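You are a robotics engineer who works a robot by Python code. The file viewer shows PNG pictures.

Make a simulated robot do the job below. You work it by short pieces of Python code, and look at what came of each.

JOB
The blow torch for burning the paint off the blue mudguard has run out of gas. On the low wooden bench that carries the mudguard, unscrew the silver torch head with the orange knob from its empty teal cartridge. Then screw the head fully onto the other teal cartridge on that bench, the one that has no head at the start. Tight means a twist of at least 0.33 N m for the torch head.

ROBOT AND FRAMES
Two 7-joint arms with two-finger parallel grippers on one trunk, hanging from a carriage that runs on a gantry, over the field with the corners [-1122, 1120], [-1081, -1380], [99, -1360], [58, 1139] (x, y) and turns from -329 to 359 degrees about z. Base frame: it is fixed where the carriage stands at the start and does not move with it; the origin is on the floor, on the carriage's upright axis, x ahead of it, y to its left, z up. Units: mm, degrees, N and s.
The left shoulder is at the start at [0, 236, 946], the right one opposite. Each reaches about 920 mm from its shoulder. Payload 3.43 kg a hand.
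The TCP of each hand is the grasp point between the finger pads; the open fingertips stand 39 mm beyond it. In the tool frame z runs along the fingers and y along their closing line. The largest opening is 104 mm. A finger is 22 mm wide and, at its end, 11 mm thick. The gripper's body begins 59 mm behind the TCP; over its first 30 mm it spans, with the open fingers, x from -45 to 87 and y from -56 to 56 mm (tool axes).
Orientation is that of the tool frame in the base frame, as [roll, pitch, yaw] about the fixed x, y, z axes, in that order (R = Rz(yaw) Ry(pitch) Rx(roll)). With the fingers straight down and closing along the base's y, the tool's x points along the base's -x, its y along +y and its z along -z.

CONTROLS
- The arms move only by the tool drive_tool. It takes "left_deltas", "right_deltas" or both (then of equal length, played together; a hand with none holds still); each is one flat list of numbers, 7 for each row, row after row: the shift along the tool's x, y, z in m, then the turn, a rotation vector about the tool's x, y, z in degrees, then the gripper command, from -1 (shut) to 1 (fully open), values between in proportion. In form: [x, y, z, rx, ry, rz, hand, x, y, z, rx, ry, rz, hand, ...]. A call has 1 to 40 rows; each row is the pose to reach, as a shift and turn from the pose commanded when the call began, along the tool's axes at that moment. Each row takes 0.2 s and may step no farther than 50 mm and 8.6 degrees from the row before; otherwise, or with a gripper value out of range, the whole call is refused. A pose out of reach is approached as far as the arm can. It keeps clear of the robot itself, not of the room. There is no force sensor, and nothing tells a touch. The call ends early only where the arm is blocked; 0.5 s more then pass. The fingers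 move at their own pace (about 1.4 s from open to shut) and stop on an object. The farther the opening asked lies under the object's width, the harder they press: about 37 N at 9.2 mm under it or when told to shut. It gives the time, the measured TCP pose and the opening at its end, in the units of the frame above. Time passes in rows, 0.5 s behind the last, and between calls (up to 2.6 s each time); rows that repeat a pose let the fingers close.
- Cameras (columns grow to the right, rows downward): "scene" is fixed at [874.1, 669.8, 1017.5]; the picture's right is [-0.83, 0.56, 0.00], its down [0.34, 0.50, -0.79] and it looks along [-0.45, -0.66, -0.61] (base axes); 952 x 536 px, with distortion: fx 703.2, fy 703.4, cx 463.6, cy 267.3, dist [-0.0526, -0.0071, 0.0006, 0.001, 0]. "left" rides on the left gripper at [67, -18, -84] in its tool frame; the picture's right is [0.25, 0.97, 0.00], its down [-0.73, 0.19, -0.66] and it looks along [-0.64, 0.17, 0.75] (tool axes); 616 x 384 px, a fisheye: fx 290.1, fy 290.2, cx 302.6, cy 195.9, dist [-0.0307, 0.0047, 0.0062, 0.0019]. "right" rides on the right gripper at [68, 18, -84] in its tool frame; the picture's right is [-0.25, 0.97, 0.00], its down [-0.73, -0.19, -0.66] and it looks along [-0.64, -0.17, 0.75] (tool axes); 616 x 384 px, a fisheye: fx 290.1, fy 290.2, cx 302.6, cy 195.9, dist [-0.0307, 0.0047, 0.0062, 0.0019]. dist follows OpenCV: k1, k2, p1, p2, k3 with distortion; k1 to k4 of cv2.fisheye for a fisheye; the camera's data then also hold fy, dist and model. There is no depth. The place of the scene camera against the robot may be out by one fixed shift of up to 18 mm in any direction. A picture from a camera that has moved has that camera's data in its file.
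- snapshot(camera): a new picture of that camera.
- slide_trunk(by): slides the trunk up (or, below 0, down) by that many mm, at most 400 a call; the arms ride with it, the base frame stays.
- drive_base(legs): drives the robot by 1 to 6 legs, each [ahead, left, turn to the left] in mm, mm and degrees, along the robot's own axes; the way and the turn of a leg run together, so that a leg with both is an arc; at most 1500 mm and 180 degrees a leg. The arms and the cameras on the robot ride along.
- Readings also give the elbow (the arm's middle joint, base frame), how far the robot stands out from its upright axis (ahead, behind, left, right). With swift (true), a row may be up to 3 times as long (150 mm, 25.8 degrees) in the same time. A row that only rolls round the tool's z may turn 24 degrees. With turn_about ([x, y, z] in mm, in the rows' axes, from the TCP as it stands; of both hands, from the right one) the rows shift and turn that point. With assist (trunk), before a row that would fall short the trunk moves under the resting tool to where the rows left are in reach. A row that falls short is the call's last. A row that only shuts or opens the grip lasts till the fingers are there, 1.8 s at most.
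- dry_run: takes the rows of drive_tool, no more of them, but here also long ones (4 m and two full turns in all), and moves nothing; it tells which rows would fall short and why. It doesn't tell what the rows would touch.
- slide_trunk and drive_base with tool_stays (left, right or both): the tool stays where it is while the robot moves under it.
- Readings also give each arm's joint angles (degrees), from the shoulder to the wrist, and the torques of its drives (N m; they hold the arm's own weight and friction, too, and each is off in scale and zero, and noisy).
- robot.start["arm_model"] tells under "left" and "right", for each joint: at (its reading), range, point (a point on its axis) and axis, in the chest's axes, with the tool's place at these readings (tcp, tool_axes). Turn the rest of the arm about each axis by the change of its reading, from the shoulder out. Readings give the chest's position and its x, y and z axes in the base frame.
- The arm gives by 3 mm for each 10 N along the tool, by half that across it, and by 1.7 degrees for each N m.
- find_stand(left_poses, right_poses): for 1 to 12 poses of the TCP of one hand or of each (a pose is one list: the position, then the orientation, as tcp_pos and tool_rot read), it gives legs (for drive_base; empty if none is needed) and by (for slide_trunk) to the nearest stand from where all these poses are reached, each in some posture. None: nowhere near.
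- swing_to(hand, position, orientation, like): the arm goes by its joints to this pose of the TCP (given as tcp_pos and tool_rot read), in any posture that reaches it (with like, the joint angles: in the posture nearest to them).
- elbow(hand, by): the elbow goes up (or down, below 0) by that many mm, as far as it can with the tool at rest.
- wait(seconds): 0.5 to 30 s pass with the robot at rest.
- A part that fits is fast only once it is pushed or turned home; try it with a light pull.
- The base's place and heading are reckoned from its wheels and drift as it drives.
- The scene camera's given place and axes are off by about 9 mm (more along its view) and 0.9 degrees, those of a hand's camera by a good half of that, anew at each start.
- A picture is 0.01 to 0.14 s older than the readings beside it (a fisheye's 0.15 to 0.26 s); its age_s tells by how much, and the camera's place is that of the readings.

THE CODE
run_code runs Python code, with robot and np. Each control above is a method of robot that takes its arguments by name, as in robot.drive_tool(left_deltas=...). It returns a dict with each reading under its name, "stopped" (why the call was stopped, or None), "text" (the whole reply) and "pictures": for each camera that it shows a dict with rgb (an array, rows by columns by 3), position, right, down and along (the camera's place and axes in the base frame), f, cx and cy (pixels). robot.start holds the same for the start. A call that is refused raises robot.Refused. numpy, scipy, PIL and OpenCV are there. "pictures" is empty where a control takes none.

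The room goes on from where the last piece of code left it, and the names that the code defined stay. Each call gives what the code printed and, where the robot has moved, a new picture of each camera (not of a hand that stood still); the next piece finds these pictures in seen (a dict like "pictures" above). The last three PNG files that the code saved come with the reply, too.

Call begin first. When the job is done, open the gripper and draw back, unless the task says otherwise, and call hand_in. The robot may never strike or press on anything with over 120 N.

Request:
begin()

```text
The code runs in /workdir/runs/start0.
clock: 0.0
left_tcp_pos: [508.6, 403.2, 696.2]
left_tool_rot: [-180.0, 0.0, 180.0]
left_grip_width: 103.9
left_joint angles: [18.3, 7.0, 63.4, 47.6, 105.8, 163.9, 87.5]
left_joint torques: [0.17, 18.44, 16.58, 8.34, -0.01, -0.1, 0.02]
left_elbow: [174.1, 294.3, 767.2]
right_tcp_pos: [326.3, -45.1, 680.2]
right_tool_rot: [-180.0, 0.0, 180.0]
right_grip_width: 103.8
right_joint angles: [-30.4, -45.7, 93.1, 70.6, 105.8, 163.9, 136.3]
right_joint torques: [-0.18, 9.53, 24.04, 7.0, 0.17, -0.13, -0.33]
right_elbow: [23.7, -223.0, 750.0]
trunk travel left (down, up): [-119.0, 521.0]
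robot x, y, heading: [-0.7, -3.5, 0.0]
stands out: [557.0, 190.0, 470.0, 377.0]
chest position: [-0.2, 0.2, 944.3]
chest axes: [[1.0, 0.0, 0.0], [0.0, 1.0, 0.0], [0.0, 0.0, 1.0]]
at 0 s; pictures: scene, right, left
```

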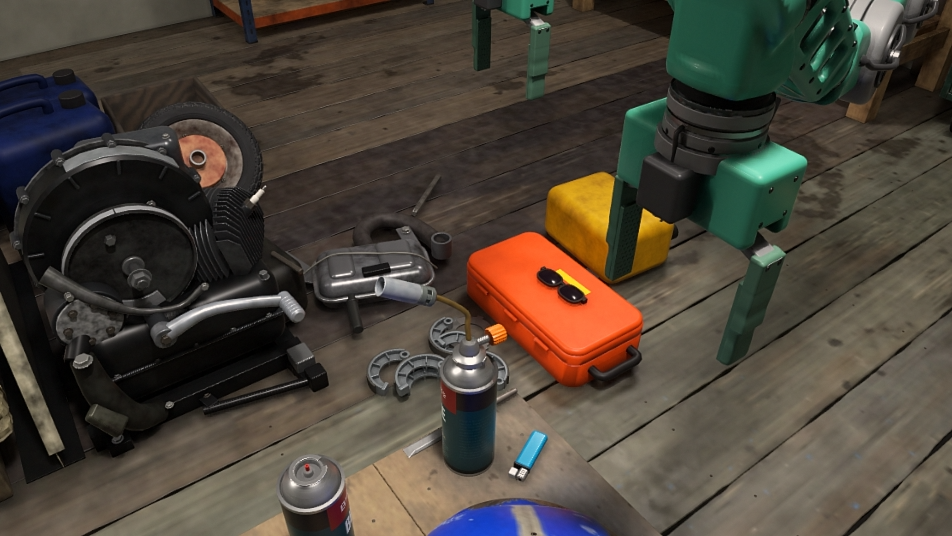

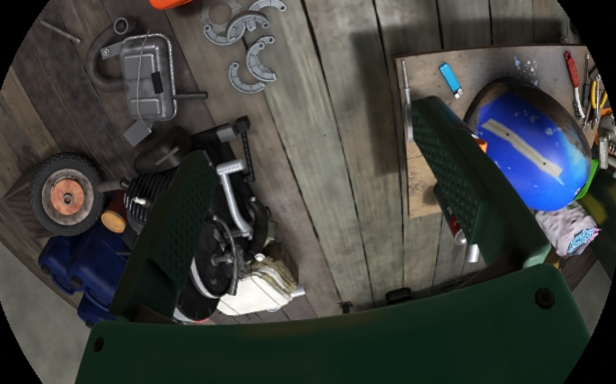

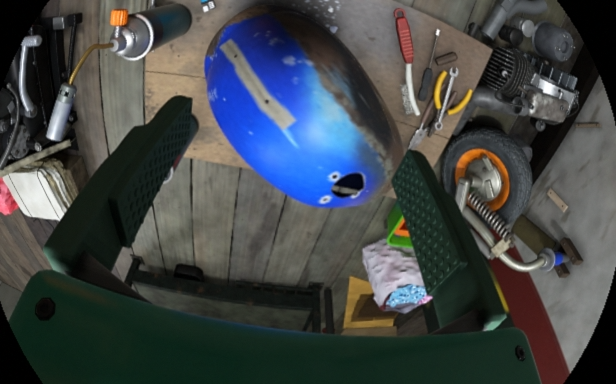

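```python
import json, cv2
from PIL import Image
s=robot.start
for k,v in s.items():
    if k=='pictures':
        for c,p in v.items():
            print(c,{kk:(vv if kk!='rgb' else vv.shape) for kk,vv in p.items()})
    elif k!='text': print(k,v)
def save(p,name,box=None,sc=2):
    im=Image.fromarray(p['rgb'])
    if box: im=im.crop(box)
    im=im.resize((int(im.width*sc),int(im.height*sc)),Image.LANCZOS); im.save(name)
save(s['pictures']['scene'],'a.png',(250,250,650,536),3)
save(s['pictures']['left'],'b.png',None,2)
save(s['pictures']['right'],'c.png',None,2)
```

```text
stopped None
clock 0.0
left_tcp_pos [508.6, 403.2, 696.2]
left_tool_rot [-180.0, 0.0, 180.0]
left_grip_width 103.9
left_joint angles [18.3, 7.0, 63.4, 47.6, 105.8, 163.9, 87.5]
left_joint torques [0.17, 18.44, 16.58, 8.34, -0.01, -0.1, 0.02]
left_elbow [174.1, 294.3, 767.2]
right_tcp_pos [326.3, -45.1, 680.2]
right_tool_rot [-180.0, 0.0, 180.0]
right_grip_width 103.8
right_joint angles [-30.4, -45.7, 93.1, 70.6, 105.8, 163.9, 136.3]
right_joint torques [-0.18, 9.53, 24.04, 7.0, 0.17, -0.13, -0.33]
right_elbow [23.7, -223.0, 750.0]
trunk travel left (down, up) [-119.0, 521.0]
robot x, y, heading [-0.7, -3.5, 0.0]
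stands out [557.0, 190.0, 470.0, 377.0]
chest position [-0.2, 0.2, 944.3]
chest axes [[1.0, 0.0, 0.0], [0.0, 1.0, 0.0], [0.0, 0.0, 1.0]]
scene {'position': array([ 874.1,  669.8, 1017.5]), 'right': array([-0.8284,  0.5602,  0.    ]), 'down': array([ 0.3402,  0.5031, -0.7944]), 'along': array([-0.445 , -0.6581, -0.6073]), 'f': 703.2, 'cx': 463.6, 'cy': 267.3, 'fy': 703.4, 'dist': array([-0.0526, -0.0071,  0.0006,  0.001 ,  0.    ]), 'model': 'radial', 'age_s': 0.097, 'rgb': (536, 952, 3)}
right {'position': array([259.5, -26.7, 763.1]), 'right': array([2.540e-01, 9.672e-01, 7.000e-04]), 'down': array([ 0.7294, -0.1921,  0.6565]), 'along': array([ 0.6352, -0.1663, -0.7543]), 'f': 290.1, 'cx': 302.6, 'cy': 195.9, 'fy': 290.2, 'dist': array([-0.0307,  0.0047,  0.0062,  0.0019]), 'model': 'fisheye', 'age_s': 0.228, 'rgb': (384, 616, 3)}
left {'position': array([441. , 385.2, 779. ]), 'right': array([-0.2536,  0.9673,  0.    ]), 'down': array([0.7302, 0.1914, 0.6559]), 'along': array([ 0.6345,  0.1663, -0.7549]), 'f': 290.1, 'cx': 302.6, 'cy': 195.9, 'fy': 290.2, 'dist': array([-0.0307,  0.0047,  0.0062,  0.0019]), 'model': 'fisheye', 'age_s': 0.199, 'rgb': (384, 616, 3)}
arm_model {'left': {'at': [18.3, 7.02, 63.45, 47.57, 105.82, 163.87, 87.52], 'range': [[-107.0, 107.0], [-66.0, 124.0], [-26.0, 95.0], [2.0, 147.0], [-164.0, 164.0], [-164.0, 164.0], [-172.0, 172.0]], 'point': [[0.0, 235.9, 102.8], [0.0, 235.9, 0.0], [18.8, 242.1, -160.5], [175.4, 293.9, -179.2], [293.1, 332.8, -155.6], [507.7, 403.8, -35.2], [507.7, 403.8, -105.2]], 'axis': [[0.0, 0.0, 1.0], [0.314, -0.9494, 0.0], [0.314, -0.9494, 0.0], [0.314, -0.9494, 0.0], [-0.838, -0.2771, -0.4701], [-0.8651, -0.0375, 0.5002], [0.0, 0.0, 1.0]], 'slides': [False, False, False, False, False, False, False], 'tcp': [507.7, 403.8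, -249.7], 'tool_axes': [[-1.0, 0.0, 0.0], [0.0, 1.0, 0.0], [0.0, 0.0, -1.0]]}, 'right': {'at': [-30.43, -45.67, 93.13, 70.6, 105.85, 163.86, 136.29], 'range': [[-107.0, 107.0], [-66.0, 124.0], [-26.0, 95.0], [2.0, 147.0], [-164.0, 164.0], [-164.0, 164.0], [-172.0, 172.0]], 'point': [[0.0, -235.9, 102.8], [0.0, -235.9, 0.0], [-99.7, -294.5, -113.0], [24.9, -221.3, -194.7], [131.8, -158.5, -171.1], [326.6, -44.1, -50.6], [326.6, -44.0, -120.6]], 'axis': [[0.0, 0.0, -1.0], [0.5064, -0.8623, 0.0], [0.5064, -0.8623, 0.0], [0.5064, -0.8623, 0.0], [0.7609, 0.4469, 0.4704], [0.5987, 0.6259, -0.4998], [0.0001, 0.0004, -1.0]], 'slides': [False, False, False, False, False, False, False], 'tcp': [326.7, -44.0, -265.1], 'tool_axes': [[-1.0, 0.0004, -0.0001], [0.0005, 1.0, 0.0004], [0.0001, 0.0004, -1.0]]}}
at 0 s; pictures: a.png, b.png, c.png
```

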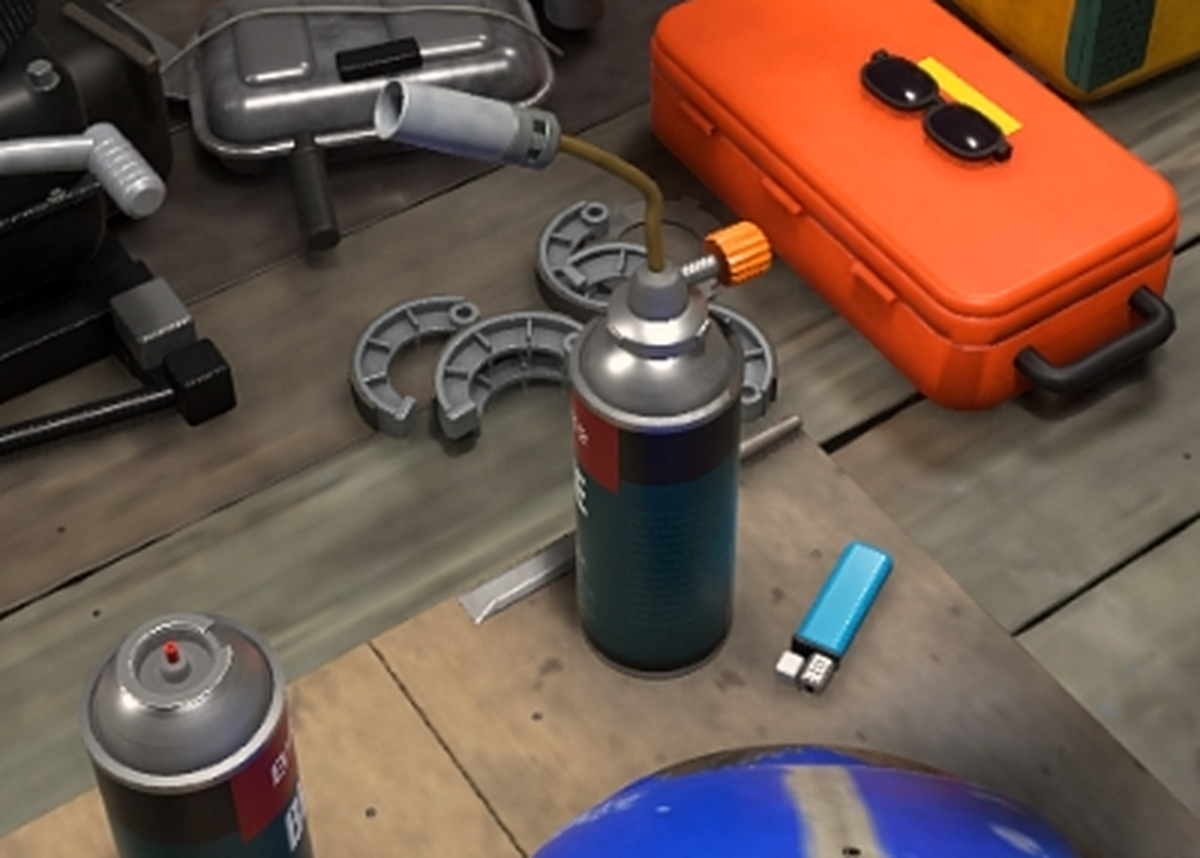

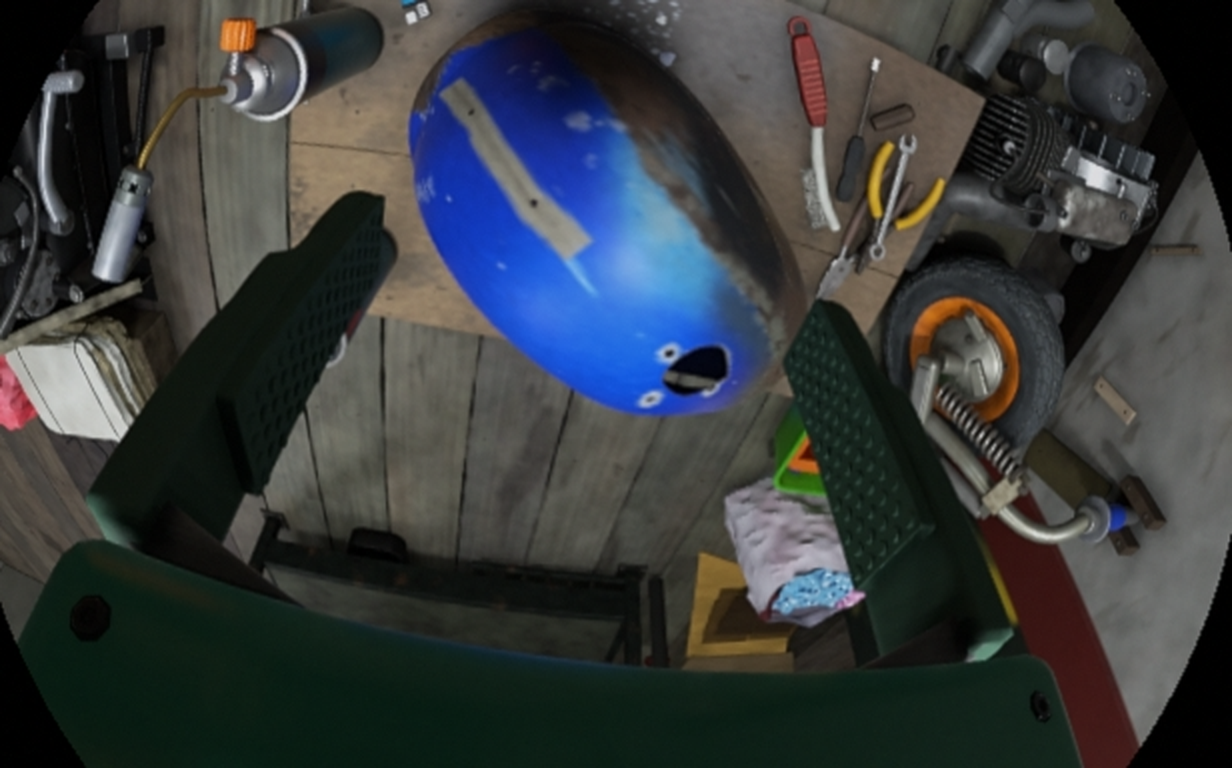

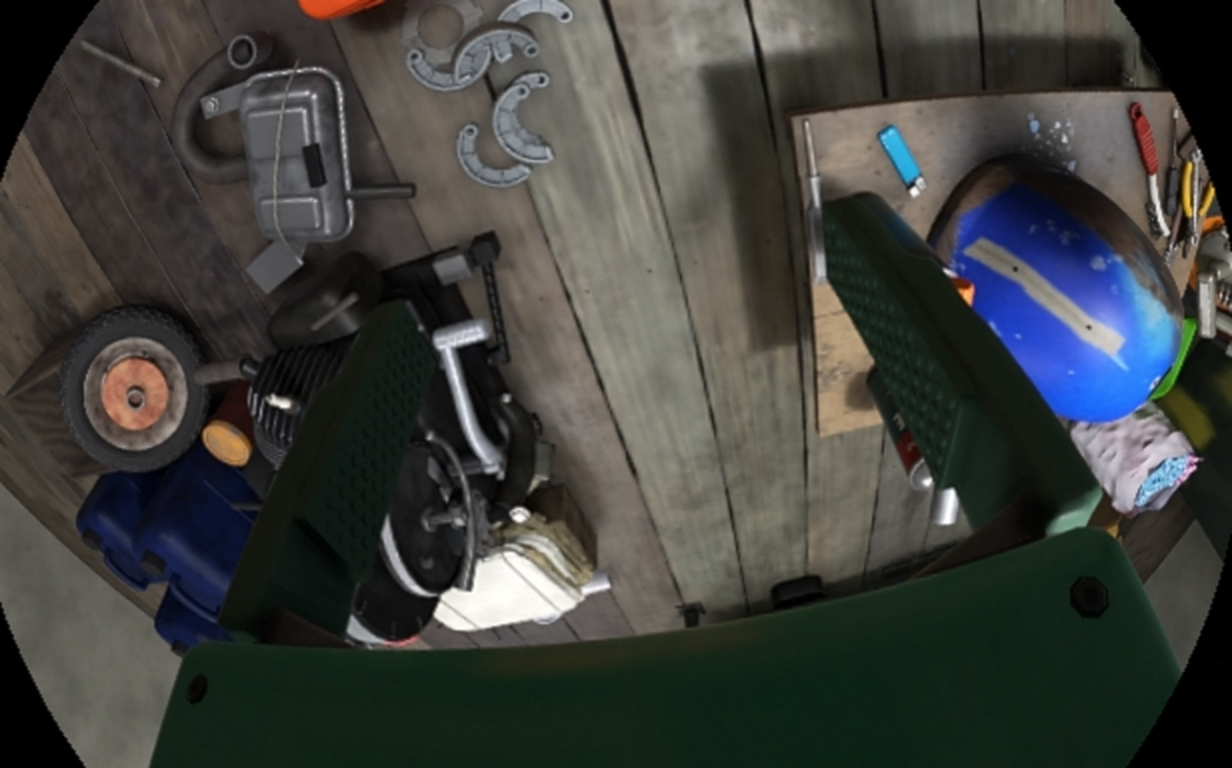

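```python
from scipy.spatial.transform import Rotation as Rot
from scipy.optimize import least_squares
np.set_printoptions(precision=1,suppress=True,linewidth=160)
def camR(p): return np.array([p['right'],p['down'],p['along']],float)
def K(p): return np.array([[p['f'],0,p['cx']],[0,p.get('fy',p['f']),p['cy']],[0,0,1.]])
def ray(p,u,v):
    if p['model']=='fisheye':
        x=(u-p['cx'])/p['f']; y=(v-p['cy'])/p['fy']; td=np.hypot(x,y); k=p['dist']; t=td
        for _ in range(20):
            f=t*(1+k[0]*t**2+k[1]*t**4+k[2]*t**6+k[3]*t**8)-td
            t-=f/(1+3*k[0]*t**2+5*k[1]*t**4+7*k[2]*t**6+9*k[3]*t**8)
        d=np.array([np.sin(t)*x/max(td,1e-9),np.sin(t)*y/max(td,1e-9),np.cos(t)])
    else:
        q=cv2.undistortPoints(np.array([[[u,v]]],float),K(p),np.array(p['dist']))[0,0]; d=np.array([q[0],q[1],1])
    d=camR(p).T@d; return np.array(p['position'],float),d/np.linalg.norm(d)
def proj(p,X):
    X=np.atleast_2d(np.array(X,float)); c=(X-p['position'])@camR(p).T
    if p['model']=='fisheye':
        r=np.hypot(c[:,0],c[:,1]); t=np.arctan2(r,c[:,2]); k=p['dist']
        td=t*(1+k[0]*t**2+k[1]*t**4+k[2]*t**6+k[3]*t**8)
        return np.stack([p['cx']+p['f']*td*c[:,0]/np.maximum(r,1e-9),p['cy']+p['fy']*td*c[:,1]/np.maximum(r,1e-9)],1)
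    return cv2.projectPoints(c.reshape(-1,1,3),np.zeros(3),np.zeros(3),K(p),np.array(p['dist']))[0].reshape(-1,2)
def tri(*obs):
    A=np.zeros((3,3));b=np.zeros(3);rs=[]
    for p,u,v in obs:
        o,d=ray(p,u,v); M=np.eye(3)-np.outer(d,d); A+=M;b+=M@o; rs.append((M,o))
    X=np.linalg.solve(A,b); return X,np.array([np.linalg.norm(M@(X-o)) for M,o in rs])
def onz(p,u,v,z):
    o,d=ray(p,u,v); return o+d*(z-o[2])/d[2]
P0=s['pictures']; S,L,R=P0['scene'],P0['left'],P0['right']
print('knob',tri((S,495,334),(L,119,17)))
print('nozzle tip',tri((S,380,287),(L,55,137),(R,472,260)))
print('neck base',tri((S,469,340),(L,114,46)))
print('lighter',tri((S,519,473),(L,208,6),(R,458,94)))
print('bench corner',tri((S,516,391),(R,396,57)))
print('tape hole',tri((S,534,533),(L,236,56),(R,508,134)))
print('spare top',tri((S,307,468),(R,461,239)))
print('bench seam',tri((S,374,464),(L,146,71)))
```

```text
knob (array([495.4, 171.3, 444. ]), array([5.2, 5.2]))
nozzle tip (array([619.8, 133.9, 549.5]), array([5.4, 4.9, 2.4]))
neck base (array([532.4, 170.7, 452.9]), array([4.9, 4.9]))
lighter (array([500.2, 235.3, 251.6]), array([8.8, 7.7, 4.7]))
bench corner (array([411.4, 115.6, 237.8]), array([5.1, 5.1]))
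tape hole (array([568.9, 329.3, 317.2]), array([23.2, 21.1,  7.9]))
spare top (array([759.2, 197.5, 407.5]), array([5.6, 5.6]))
bench seam (array([645.5, 109.1, 235.5]), array([5.5, 5.5]))
at 0 s; pictures: none, as the robot has not moved
```

```python
AM=s['arm_model']
def Rm(rpy): return Rot.from_euler('xyz',rpy,degrees=True).as_matrix()
def rpy(R): return Rot.from_matrix(R).as_euler('xyz',degrees=True)
def Rz(a): return Rot.from_euler('z',a,degrees=True).as_matrix()
def fk(h,q,chest=None,cax=None,pts=False):
    m=AM[h]; R=np.eye(3); t=np.zeros(3); P=[]
    for i in range(7):
        a=np.array(m['axis'][i]); a=a/np.linalg.norm(a); p=np.array(m['point'][i])
        P.append(R@p+t)
        Ri=Rot.from_rotvec(a*np.radians(q[i]-m['at'][i])).as_matrix()
        t=R@(p-Ri@p)+t; R=R@Ri
    pos=R@np.array(m['tcp'])+t; RR=R@np.array(m['tool_axes']).T
    if chest is not None:
        C=np.array(cax).T; pos=C@pos+chest; RR=C@RR; P=[C@p+chest for p in P]
    return (pos,RR,np.array(P)) if pts else (pos,RR)
last=dict(s)
cmd={h:[np.array(s[h+'_tcp_pos'],float),Rm(s[h+'_tool_rot'])] for h in('left','right')}
grip={'left':1.,'right':1.}
def meas(h,r=None):
    r=r or last; return np.array(r[h+'_tcp_pos'],float),Rm(r[h+'_tool_rot'])
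def sync(*hs):
    for h in hs or ('left','right'): cmd[h]=list(meas(h))
def upd(r):
    last.update({k:v for k,v in r.items()}); return r
def show(r=None,hs=('left','right')):
    r=r or last
    for h in hs: print(h,r[h+'_tcp_pos'],r[h+'_tool_rot'],'w',r[h+'_grip_width'],'q',r[h+'_joint angles'],'tq',r[h+'_joint torques'])
    print('stopped',r.get('stopped'),'chest',r.get('chest position'),'base',r.get('robot x, y, heading'),'t',r.get('clock'))
def rows_of(h,poses):
    p0,R0=cmd[h]; out=[]
    for p,R,g in poses:
        out+=list(R0.T@(np.array(p)-p0)/1000)+list(Rot.from_matrix(R0.T@R).as_rotvec(degrees=True))+[float(g)]
    return [float(x) for x in out]
def interp(p0,R0,p1,R1,g,step=35,ang=7,nmin=1):
    p0=np.array(p0,float);p1=np.array(p1,float)
    rv=Rot.from_matrix(R0.T@R1).as_rotvec()
    n=int(max(nmin,np.ceil(np.linalg.norm(p1-p0)/step),np.ceil(np.degrees(np.linalg.norm(rv))/ang)))
    return [(p0+(p1-p0)*i/n,R0@Rot.from_rotvec(rv*i/n).as_matrix(),g) for i in range(1,n+1)]
def play(h,poses,**kw):
    for i in range(0,len(poses),40):
        ch=poses[i:i+40]
        r=upd(robot.drive_tool(**{h+'_deltas':rows_of(h,ch)},**kw))
        grip[h]=ch[-1][2]
        if r['stopped']:
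            print('STOPPED',r['stopped']); sync(h); return r
        cmd[h]=[np.array(ch[-1][0],float),ch[-1][1]]
    return r
def move(h,p=None,R=None,g=None,step=35,ang=7,nmin=1,**kw):
    p=cmd[h][0] if p is None else p; R=cmd[h][1] if R is None else R; g=grip[h] if g is None else g
    return play(h,interp(cmd[h][0],cmd[h][1],p,R,g,step,ang,nmin),**kw)
def dry(h,poses):
    return robot.dry_run(**{h+'_deltas':rows_of(h,poses)})['text']
def Rdown(yaw): return Rz(yaw)@np.diag([-1.,1,-1])
def Rside(az,tilt,flip=False):
    # fingers point along azimuth az, tilted down by tilt; closing line horizontal; tool x (camera side) up unless flip
    z=np.array([np.cos(np.radians(az))*np.cos(np.radians(tilt)),np.sin(np.radians(az))*np.cos(np.radians(tilt)),-np.sin(np.radians(tilt))])
    y=np.array([np.sin(np.radians(az)),-np.cos(np.radians(az)),0])
    if flip: y=-y
    return np.stack([np.cross(y,z),y,z],1)
def ik(h,p,R,chest,cax,q0=None,n=12,seed=0):
    rg=np.array(AM[h]['range']); rng=np.random.default_rng(seed); sols=[]
    for k in range(n):
        qs=np.clip(q0,rg[:,0]+.01,rg[:,1]-.01) if (q0 is not None and k==0) else rng.uniform(rg[:,0],rg[:,1])
        def f(q):
            a,B=fk(h,q,chest,cax); return np.r_[a-p,300*Rot.from_matrix(B.T@R).as_rotvec()]
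        o=least_squares(f,qs,bounds=(rg[:,0],rg[:,1]),max_nfev=60)
        if np.linalg.norm(o.fun)<1: sols.append(o.x)
    return sols
print(Rside(90,20), rpy(Rside(90,20)))
ch=np.array(s['chest position']); cax=s['chest axes']
for h in('left','right'): print(fk(h,s[h+'_joint angles'],ch,cax)[0])
for az in (45,70,90):
  for tilt in (0,20,35):
    for flip in (False,True):
        r=robot.find_stand(left_poses=[[530,172,470,180,0,180],[750,200,470,180,0,180]],right_poses=[[530,172,320]+list(map(float,rpy(Rside(az,tilt,flip)))),[750,200,320]+list(map(float,rpy(Rside(az,tilt,flip))))])
        print(az,tilt,flip,r['text'][:200].replace('\n',' | '))
```

```text
[[ 0.   1.   0. ]
 [ 0.3 -0.   0.9]
 [ 0.9  0.  -0.3]] [180. -70.  90.]
[507.4 403.9 694.1]
[326.4 -44.1 678.7]
solution.py:74: UserWarning: Gimbal lock detected. Setting third angle to zero since it is not possible to uniquely determine all angles.
45 0 False legs: None | by: None
45 0 True legs: None | by: None
45 20 False legs: None | by: None
45 20 True legs: None | by: None
45 35 False legs: None | by: None
45 35 True legs: None | by: None
70 0 False legs: None | by: None
70 0 True legs: None | by: None
70 20 False legs: None | by: None
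70 20 True legs: None | by: None
70 35 False legs: None | by: None
70 35 True legs: None | by: None
90 0 False legs: None | by: None
90 0 True legs: None | by: None
90 20 False legs: None | by: None
90 20 True legs: None | by: None
90 35 False legs: None | by: None
90 35 True legs: None | by: None
at 0 s; pictures: scene
```

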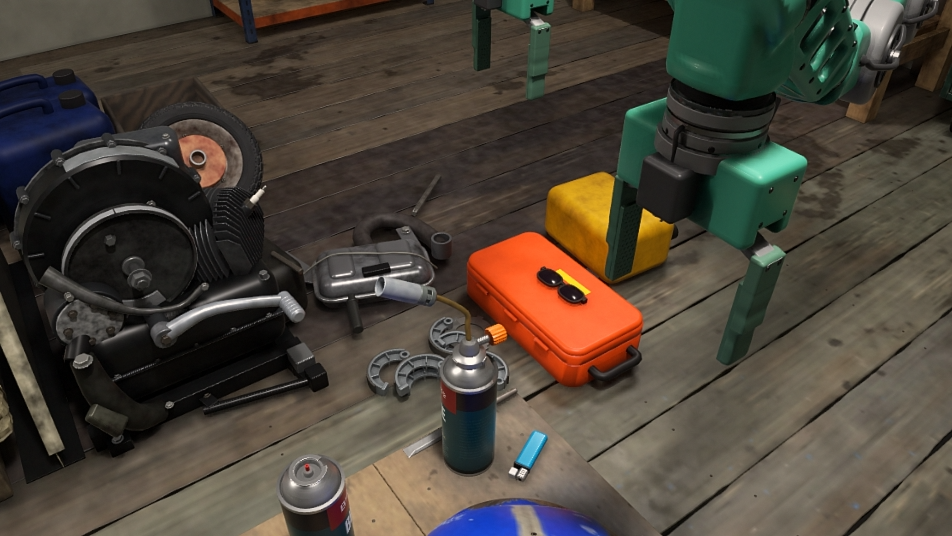

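```python
import warnings; warnings.filterwarnings('ignore')
for nm,(x,y) in (('A',(530,172)),('B',(750,200))):
  r=robot.find_stand(left_poses=[[x,y,470,180,0,180],[x,y,620,180,0,180]]); print(nm,'left top',r['text'][:200].replace('\n',' | '))
  for az in (0,30,60,90):
    for tilt in (15,30,45):
        r=robot.find_stand(right_poses=[[x,y,340]+list(map(float,rpy(Rside(az,tilt))))])
        r2=robot.find_stand(left_poses=[[x,y,470,180,0,180],[x,y,620,180,0,180]],right_poses=[[x,y,340]+list(map(float,rpy(Rside(az,tilt))))])
        print(nm,az,tilt,r['text'][:200].replace('\n',' | '),'|| both',r2['text'][:200].replace('\n',' | '))
```

```text
A left top legs: [] | by: -100.0
A 0 15 legs: [[69.9, 207.7, 0.0]] | by: -100.0 || both legs: [[71.0, 145.0, 0.0]] | by: -100.0
A 0 30 legs: [[71.0, 145.0, 0.0]] | by: -100.0 || both legs: [[71.0, 145.0, 0.0]] | by: -100.0
A 0 45 legs: [[71.0, 145.0, 0.0]] | by: -100.0 || both legs: [[71.0, 145.0, 0.0]] | by: -100.0
A 30 15 legs: [[71.0, 145.0, 0.0]] | by: -100.0 || both legs: [[71.0, 145.0, 0.0]] | by: -100.0
A 30 30 legs: [[72.3, 63.9, 0.0]] | by: -100.0 || both legs: [[72.3, 63.9, 0.0]] | by: -100.0
A 30 45 legs: [[72.3, 63.9, 0.0]] | by: -100.0 || both legs: [[72.3, 63.9, 0.0]] | by: -100.0
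A 60 15 legs: [[72.3, 63.9, 0.0], [0.0, 0.0, 15.0]] | by: -100.0 || both legs: [[71.0, 145.0, 0.0]] | by: -100.0
A 60 30 legs: [[72.2, 70.0, 0.0]] | by: -100.0 || both legs: [[72.2, 70.0, 0.0]] | by: -100.0
A 60 45 legs: [[72.3, 63.9, 0.0]] | by: -100.0 || both legs: [[72.3, 63.9, 0.0]] | by: -100.0
A 90 15 legs: [[71.0, 145.0, 0.0], [0.0, 0.0, 30.0]] | by: -100.0 || both legs: [[73.4, -5.0, 0.0], [0.0, 0.0, 15.0]] | by: -100.0
A 90 30 legs: [[73.4, -5.0, 0.0], [0.0, 0.0, 30.0]] | by: -100.0 || both legs: [[73.4, -5.0, 0.0], [0.0, 0.0, 15.0]] | by: -100.0
A 90 45 legs: [[72.3, 63.9, 0.0], [0.0, 0.0, 15.0]] | by: -100.0 || both legs: [[73.4, -5.0, 0.0], [0.0, 0.0, 15.0]] | by: -100.0
B left top legs: [[73.4, -5.0, 0.0], [0.0, 0.0, -30.0]] | by: -100.0
B 0 15 legs: [[71.0, 145.0, 0.0], [0.0, 0.0, 60.0]] | by: -100.0 || both legs: None | by: None
B 0 30 legs: [[68.6, 288.8, 0.0], [0.0, 0.0, 30.0]] | by: -100.0 || both legs: None | by: None
B 0 45 legs: [[69.7, 220.0, 0.0], [0.0, 0.0, 30.0]] | by: -100.0 || both legs: None | by: None
B 30 15 legs: [[72.3, 63.9, 0.0], [0.0, 0.0, 60.0]] | by: -100.0 || both legs: None | by: None
B 30 30 legs: [[73.4, -5.0, 0.0], [0.0, 0.0, 60.0]] | by: -100.0 || both legs: None | by: None
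B 30 45 legs: [[69.7, 220.0, 0.0], [0.0, 0.0, 30.0]] | by: -100.0 || both legs: None | by: None
B 60 15 legs: [[73.4, -5.0, 0.0], [0.0, 0.0, 90.0]] | by: -100.0 || both legs: None | by: None
B 60 30 legs: [[72.3, 63.9, 0.0], [0.0, 0.0, 60.0]] | by: -100.0 || both legs: None | by: None
B 60 45 legs: [[73.4, -5.0, 0.0], [0.0, 0.0, 60.0]] | by: -100.0 || both legs: None | by: None
B 90 15 legs: [[73.4, -5.0, 0.0], [0.0, 0.0, 90.0]] | by: -100.0 || both legs: None | by: None
B 90 30 legs: [[73.4, -5.0, 0.0], [0.0, 0.0, 90.0]] | by: -100.0 || both legs: None | by: None
B 90 45 legs: [[73.4, -5.0, 0.0], [0.0, 0.0, 90.0]] | by: -100.0 || both legs: None | by: None
at 0 s; pictures: scene
```

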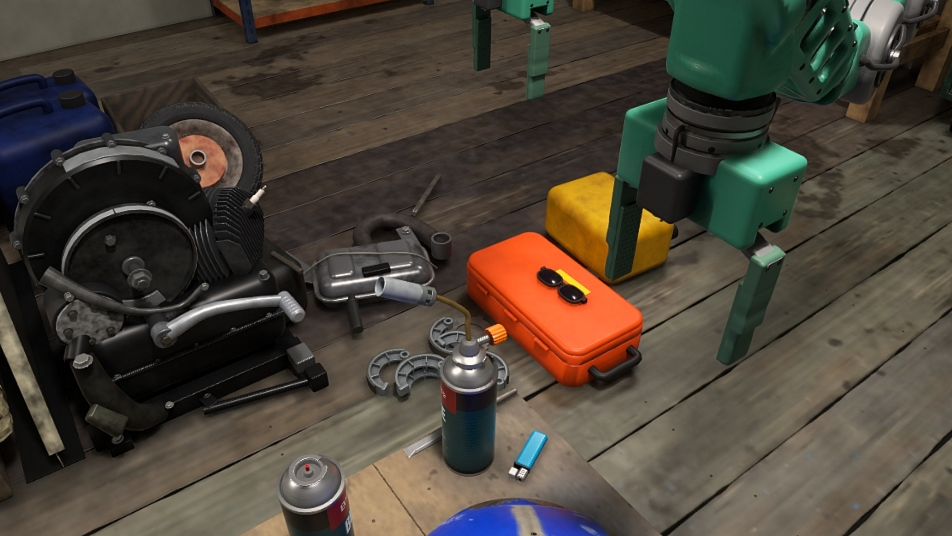

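```python
print('kick',tri((S,292,307),(R,231,166),(L,32,41)))
print('plug',tri((S,262,191),(R,136,200)))
print('muffler pipe',tri((S,357,329),(R,206,95)))
r=upd(robot.drive_base(legs=[[70,100,0]])); sync(); show()
views=[]
def keep(r,cam,tag=''):
    p=dict(r['pictures'][cam]); 
    if cam!='scene': p['tcp']=meas(cam,r) if cam+'_tcp_pos' in r else meas(cam)
    p['cam']=cam;p['tag']=tag; views.append(p); return len(views)-1
print(dry('left',interp(*cmd['left'],[600,260,700],Rdown(0),1)))
```

```text
kick (array([ 593.7, -292.9,  202.1]), array([2.9, 1.7, 3.6]))
plug (array([ 547. , -507. ,  317.4]), array([0.4, 0.4]))
muffler pipe (array([ 452.5, -351.2,   29.7]), array([1., 1.]))
left [576.2, 502.2, 695.0] [-180.0, 0.0, -179.9] w 103.9 q [18.3, 7.0, 63.4, 47.6, 105.8, 163.9, 87.5] tq [0.1, 18.16, 16.54, 8.7, -0.03, -0.16, 0.05]
right [396.6, 55.9, 679.6] [-180.0, 0.0, -179.9] w 103.8 q [-30.4, -45.7, 93.1, 70.6, 105.8, 163.9, 136.3] tq [-0.15, 9.36, 23.79, 7.25, 0.27, -0.14, -0.32]
stopped None chest [69.4, 98.2, 945.5] base [69.9, 100.9, 0.1] t 1.9
every row is in reach
at 2 s; pictures: scene, right, left
```

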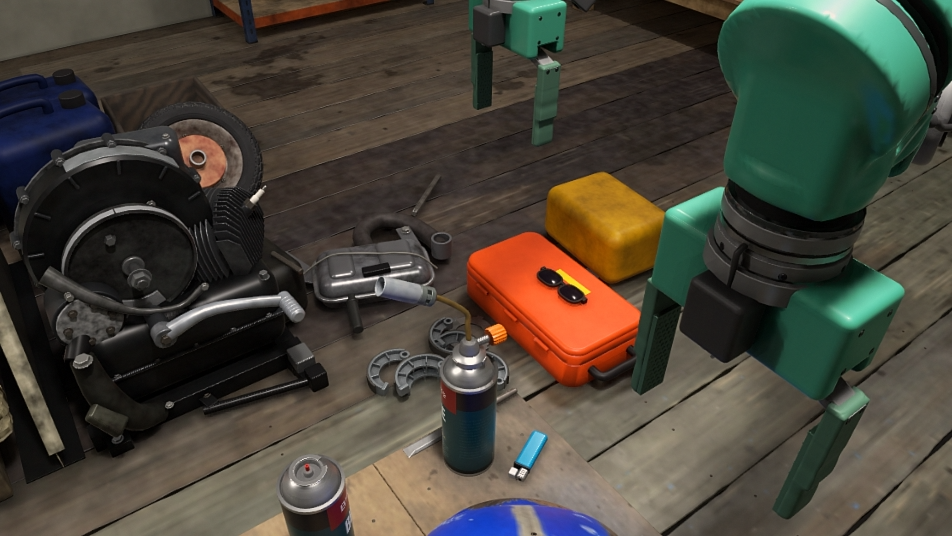

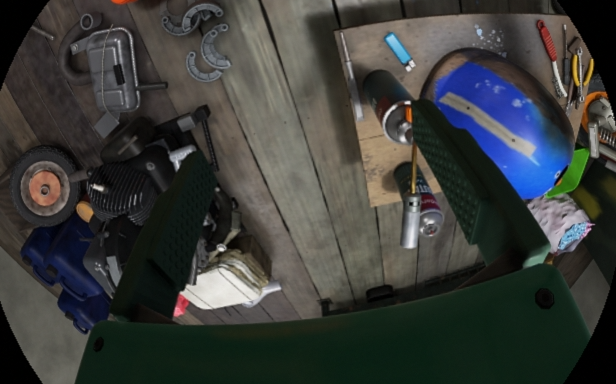

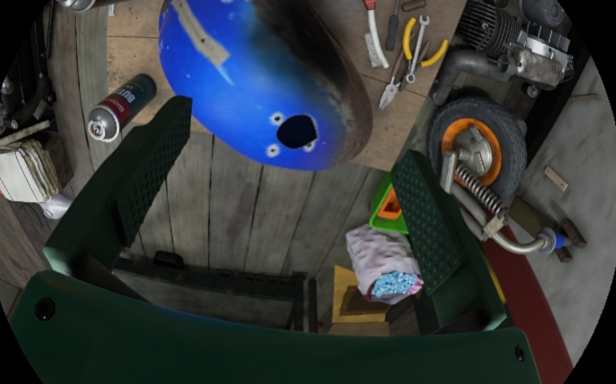

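```python
L1,R1=seen['left'],seen['right']
print('tape end',tri((L,290,124),(L1,221,59),(R,556,172),(R1,526,146)))
print('hole',tri((L,349,185),(L1,296,131)))
print('B top',tri((L1,98,129),(R1,428,227)), tri((L1,98,129),(R1,428,227),(S,307,468)))
print('nozzle',tri((L,55,137),(R1,409,246),(R,472,260)))
print('neck',tri((L,114,46),(R1,413,137)))
print('far corner',tri((R,410,218),(R1,370,207)))
print('near corner',tri((R,396,57),(R1,335,30)))
print('lighter',tri((L,208,6),(R,458,94),(R1,410,66)))
save(R1,'a.png',(300,0,616,300),4)
save(L1,'b.png',(0,0,316,300),4)
ch=np.array(last['chest position'])+[0,0,-110]; cax=last['chest axes']
for az,tilt,p in ((75,20,[490,0,440]),(60,20,[530,172,330]),(75,20,[530,172,330]),(60,20,[650,185,330]),(45,20,[650,185,330]),(60,30,[650,185,340])):
    so=ik('right',np.array(p),Rside(az,tilt),ch,cax,n=8)
    print(az,tilt,p); 
    for q in so[:5]: print('   ',q, fk('right',q,ch,cax,True)[2][3])
```

```text
tape end (array([618.6, 410.5, 414.1]), array([6. , 3.2, 3.6, 7.3]))
hole (array([691.3, 525.3, 433.2]), array([0.6, 0.6]))
B top (array([753. , 205. , 421.9]), array([1., 1.])) (array([756.7, 206. , 417.5]), array([4.3, 0.8, 3.9]))
nozzle (array([616.2, 131.8, 553.9]), array([0.8, 1.2, 0.9]))
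neck (array([532.5, 165.6, 452.3]), array([1.8, 1.8]))
far corner (array([818.2, 110.8, 270.5]), array([1.2, 1.2]))
near corner (array([410.8, 107.5, 254.3]), array([0.6, 0.6]))
lighter (array([498.6, 229.8, 262.1]), array([2.1, 1.6, 0.9]))
75 20 [490, 0, 440]
    [   8.8  -36.    57.    66.5 -140.7  100.2 -121.1] [  67.7 -137.6  567.3]
    [   8.8  -11.9    8.4   99.2 -143.2  104.1 -115.2] [  63.9 -137.   513.7]
    [   8.8  -13.1   10.8   97.8 -143.1  104.  -115.3] [  63.9 -137.   515. ]
    [   8.8  -19.2   22.7   90.6 -142.7  103.3 -116.3] [  64.1 -137.   523.8]
60 20 [530, 172, 330]
    [ -20.5  -24.4   51.5   43.9 -109.4   43.1 -106.5] [ 107.5 -123.6  561.4]
    [ -20.5   10.3  -26.    94.9 -120.3   45.3  -94.2] [  89.7 -130.3  510.7]
    [ -20.5   -7.5    9.8   76.3 -119.4   45.1  -95.1] [  90.9 -129.9  515.2]
75 20 [530, 172, 330]
    [ -15.7  -12.7   42.9   41.6 -119.9   65.3 -116.7] [ 145.1 -116.6  557. ]
    [ -15.7    6.9   -4.9   76.6 -125.    67.4 -109.4] [ 129.9 -120.9  514.8]
    [ -15.7   -8.6   30.6   52.6 -122.    66.1 -113.6] [ 138.2 -118.5  539.8]
60 20 [650, 185, 330]
    [ -17.1   11.9   41.4    9.2 -100.6   46.2 -121.4] [246.9 -83.  610.8]
    [ -17.1   17.3    9.7   45.3 -112.5   47.1 -106.5] [217.7 -92.1 554.1]
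    [ -17.1   13.3   22.    34.7 -109.7   46.7 -109.9] [223.7 -90.2 567.9]
45 20 [650, 185, 330]
    [ -22.3    2.6   32.    36.3 -102.4   24.7  -97.7] [189.9 -88.3 562.2]
    [ -22.3    6.9   18.5   48.4 -109.6   25.2  -90.3] [183.1 -91.2 545. ]
    [ -22.3    0.4   45.9   20.   -90.6   24.6 -110.4] [202.7 -83.1 589.2]
    [ -22.3   13.2    3.    59.4 -114.3   25.8  -85.6] [178.9 -92.9 533.4]
60 30 [650, 185, 340]
    [ -18.3   10.1   26.9   39.8 -133.2   48.8  -88.4] [217.5 -88.7 569.9]
    [ -18.3   18.     5.6   56.5 -136.9   50.9  -84.8] [211.2 -90.8 548.7]
    [ -18.3   12.3   20.    45.8 -134.8   49.6  -86.8] [214.7 -89.7 561.1]
at 2 s; pictures: a.png, b.png
```

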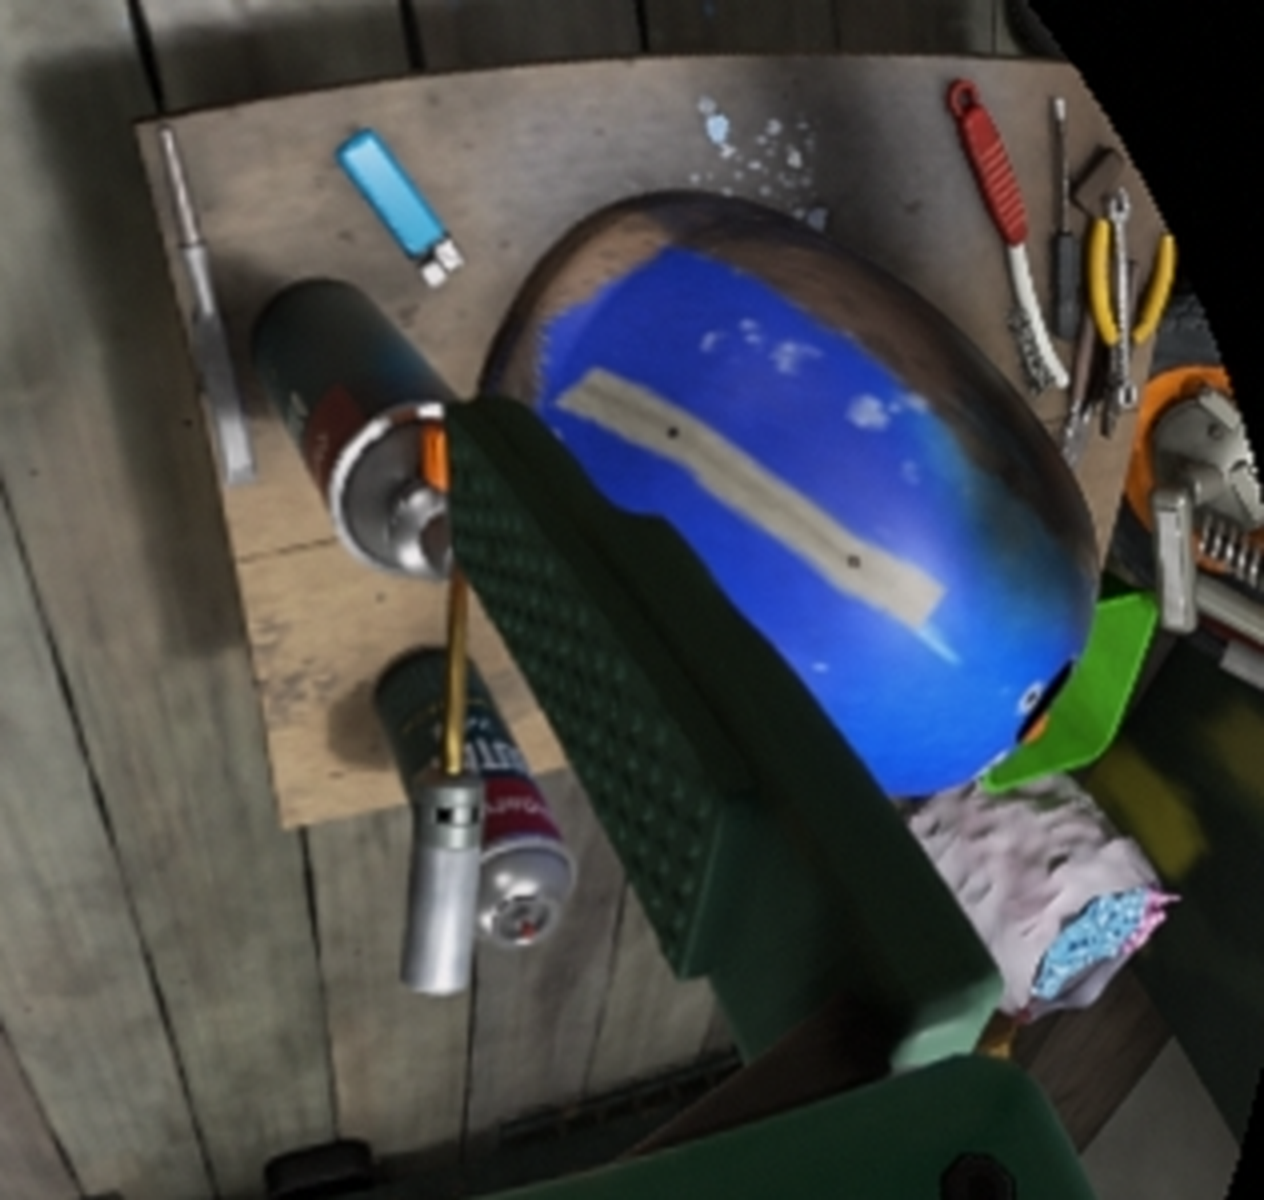

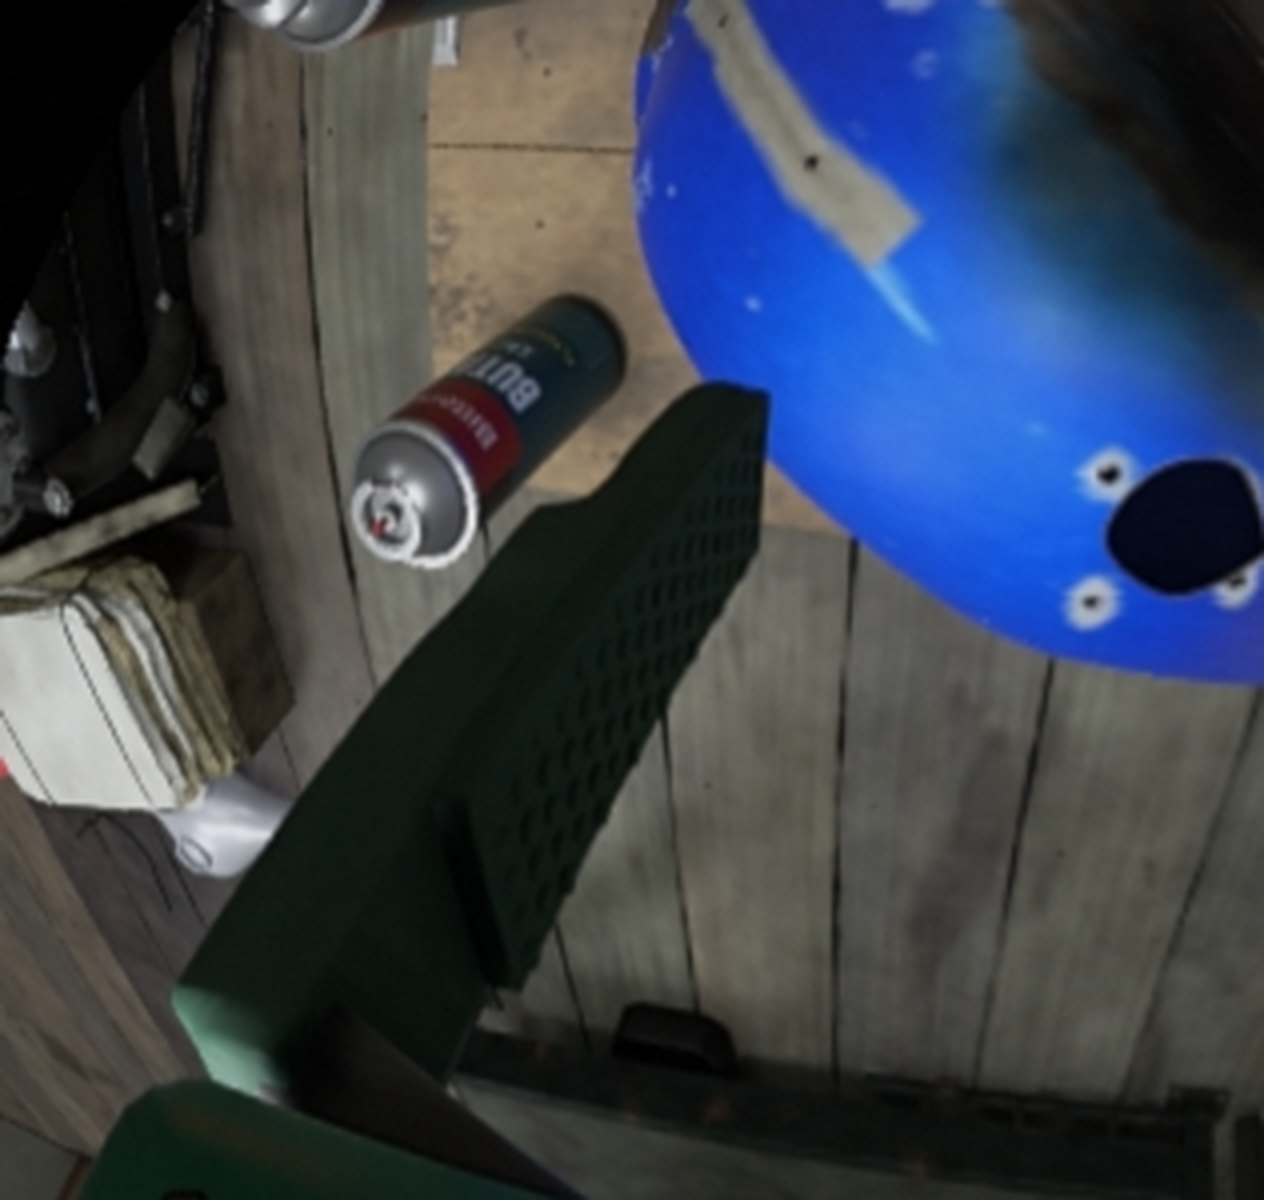

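```python
def branches(h,p,R,ch,cax,n=14):
    so=ik(h,np.array(p,float),R,ch,cax,n=n); out={}
    for q in so:
        key=q[5]>0
        rg=np.array(AM[h]['range']); mg=np.min(np.minimum(q-rg[:,0],rg[:,1]-q))
        if key not in out or mg>out[key][0]: out[key]=(mg,q)
    return [v[1] for v in out.values()]
for az,tilt,p in ((75,25,[490,20,500]),(70,12,[530,168,345]),(70,12,[660,175,350]),(60,12,[660,175,350]),(60,15,[700,190,350]),(50,15,[753,205,355])):
    print(az,tilt,p,branches('right',p,Rside(az,tilt,True),ch,cax))
for p in ([530,168,470],[530,168,620],[660,175,470],[660,175,620],[700,190,470],[753,205,420],[753,205,520]):
    print(p,branches('left',p,Rdown(0),ch,cax))
```

```text
75 25 [490, 20, 500] [array([   4.7,  -27.2,   39. ,   91.3, -149.5,  104.5,   73.5]), array([   4.7,  -11.9,   10.6,  108.6,   97.2, -107. ,  -36. ])]
70 12 [530, 168, 345] [array([ -15.6,    5.5,   -8.3,   79.7, -112. ,   62. ,   65.8]), array([-15.6, -12.8,  33.3,  51.8, 104.8, -61.7, -86.6])]
70 12 [660, 175, 350] [array([ -12.5,   28. ,   14.1,   21. , -104.1,   65.3,   47.8]), array([ -12.5,   30.7,   22.3,    4.4,  115.5,  -66. , -103.4])]
60 12 [660, 175, 350] [array([-15. ,  15.1,  21.4,  31.3, -97.7,  51.2,  56.8]), array([-15.1,  14.3,  25. ,  27.4, 110.3, -51.3, -97.6])]
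60 15 [700, 190, 350] [array([-15.7,  34.5,   5.4,  24.6, -97.4,  49.7,  55.3]), array([ -15.7,   33.9,    9.6,   19.6,  110.1,  -49.8, -100.6])]
50 15 [753, 205, 355] []
[530, 168, 470] [array([-19.9,  20.4,  -3.2, 100.9, 105.7, 164. , 125.5]), array([ -19.9,    5.7,   26.3,   83.3,   65.8, -154.7,   85.6])]
[530, 168, 620] [array([-19.9,  -9. ,  91. ,  36. , 105.7, 164. , 125.5]), array([ -19.9,   -9. ,   91. ,   36.1,   74.3, -164. ,   94.1])]
[660, 175, 470] [array([ -15.1,   40. ,    1.9,   64.2,   50.1, -134.7,   65.2]), array([-15.1,  53.9, -25.7,  78.1, 129.6, 135. , 144.7])]
[660, 175, 620] [array([ -15.2,   33.4,   69.1,    2.8,   49.1, -133.1,   64.2])]
[700, 190, 470] [array([ -12.9,   51.2,   -3.9,   53.4,   44.1, -125.5,   57. ])]
[753, 205, 420] []
[753, 205, 520] [array([-10.8,  80.6, -20.3,  31.5, 143.5, 111.9, 154.2])]
at 2 s; pictures: none, as the robot has not moved
```

```python
r=move('right',[400,-140,680]); show(hs=('right',))
r=upd(robot.slide_trunk(by=-60)); sync(); show()
ch=np.array(last['chest position']); cax=last['chest axes']
tp=[470,-120,560]; tR=Rside(65,25,True)
bs=branches('right',tp,tR,ch,cax); print(bs)
q0=np.array(last['right_joint angles'])
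for q1 in bs:
    print('path')
    for t in np.linspace(0,1,9):
        p,Rr=fk('right',q0+(q1-q0)*t,ch,cax); print('  ',p,p+39*Rr[:,2])
```

```text
right [400.4, -140.0, 680.7] [179.8, 0.0, -179.9] w 103.8 q [0.8, -61.5, 95.9, 83.2, 107.6, 162.2, 106.6] tq [-0.58, 6.15, 22.91, 7.18, 0.09, -0.23, -0.29]
stopped None chest [71.1, 99.7, 942.9] base [70.0, 101.1, 0.1] t 3.5
left [577.4, 504.5, 636.1] [-180.0, 0.0, -179.9] w 103.9 q [18.3, 7.1, 62.3, 48.6, 105.8, 163.9, 87.5] tq [0.15, 17.96, 16.67, 8.61, -0.03, -0.1, 0.03]
right [401.0, -138.0, 621.0] [179.9, 0.0, -179.9] w 103.8 q [0.6, -59.7, 93.1, 84.5, 106.3, 163.3, 105.7] tq [-0.31, 7.12, 22.27, 7.23, 0.27, -0.2, -0.28]
stopped None chest [70.2, 99.6, 888.3] base [70.0, 101.1, 0.1] t 4.8
[array([  26.8,  -33.8,   45.5,   91.1, -154.9,  119.7,   60.3]), array([  26.8,  -43.4,   62.5,   79.7,  104.7, -117.1,  -43.5])]
path
   [ 401.7 -139.5  621. ] [ 401.7 -139.5  582. ]
   [ 378.1 -274.5  632.2] [ 373.3 -295.6  599.8]
   [ 323.2 -357.8  704.1] [ 308.  -390.5  689.2]
   [ 272.  -359.8  801.1] [ 247.4 -389.3  808.2]
   [ 257.1 -288.   876.1] [ 230.  -300.7  901.1]
   [ 291.2 -181.7  889.6] [ 270.8 -171.5  921.3]
   [360.7 -94.  826.7] [353.6 -64.3 851. ]
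   [432.2 -68.2 703.2] [439.1 -30.2 709. ]
   [ 470. -120.  560.] [484.9 -88.  543.5]
path
   [ 401.7 -139.5  621. ] [ 401.7 -139.5  582. ]
   [ 437.7 -259.3  625.4] [ 443.4 -277.6  591.5]
   [ 487.3 -340.6  672.8] [ 501.6 -370.1  651.7]
   [ 541.3 -364.6  734.9] [ 565.3 -394.8  729.4]
   [ 586.6 -331.7  780.1] [ 619.  -352.3  787.1]
   [ 608.9 -260.7  784.8] [ 645.7 -264.8  796.8]
   [ 597.  -182.1  741. ] [ 632.6 -168.3  749.2]
   [ 548.2 -127.5  658.5] [ 575.9 -100.2  655.9]
   [ 470. -120.  560.] [484.9 -88.  543.5]
at 5 s; pictures: scene, right, left
```

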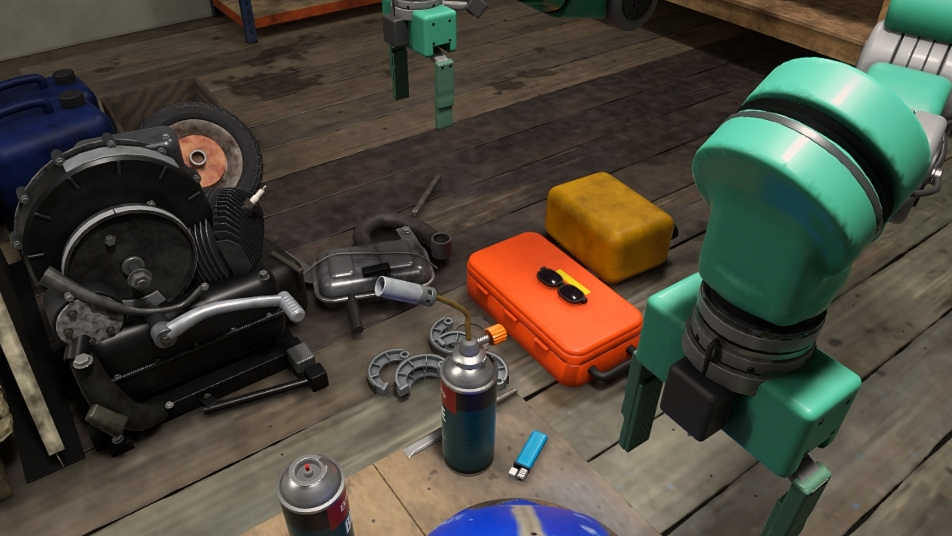

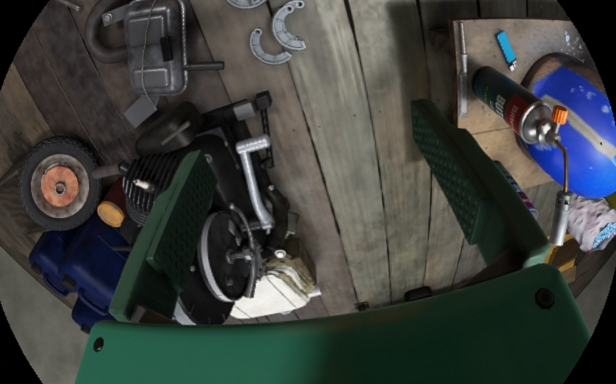

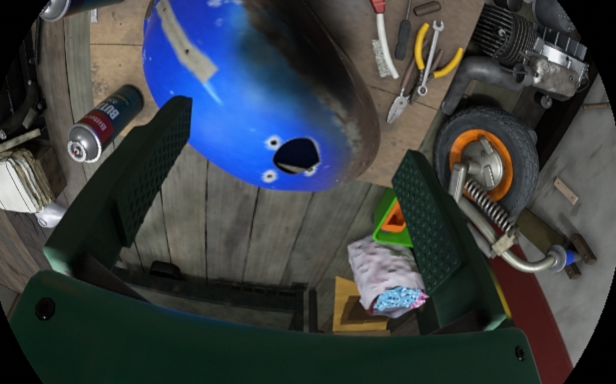

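```python
def fl(x): return [float(v) for v in x]
def swing(h,p,R,like=None):
    kw={'like':fl(like)} if like is not None else {}
    r=upd(robot.swing_to(hand=h,position=fl(p),orientation=fl(rpy(R)),**kw))
    if r['stopped']: print('STOPPED',r['stopped']); sync(h)
    else: cmd[h]=[np.array(p,float),R]
    return r
try:
    r=swing('right',tp,tR,bs[1]); show()
except robot.Refused as e: print('refused',e)
```

```text
left [577.2, 504.3, 636.0] [-180.0, 0.0, -179.9] w 103.9 q [18.3, 7.0, 62.8, 48.1, 105.9, 163.7, 87.6] tq [0.14, 18.31, 16.67, 8.43, -0.01, -0.1, 0.03]
right [468.8, -120.3, 559.1] [-179.9, 65.0, -115.2] w 103.8 q [26.8, -42.1, 59.9, 81.7, 104.9, -117.3, -42.7] tq [-0.54, 8.3, 21.43, 7.7, 1.38, 0.73, -0.26]
stopped None chest [69.9, 99.8, 887.1] base [70.0, 101.1, 0.1] t 11.8
at 12 s; pictures: scene, right
```

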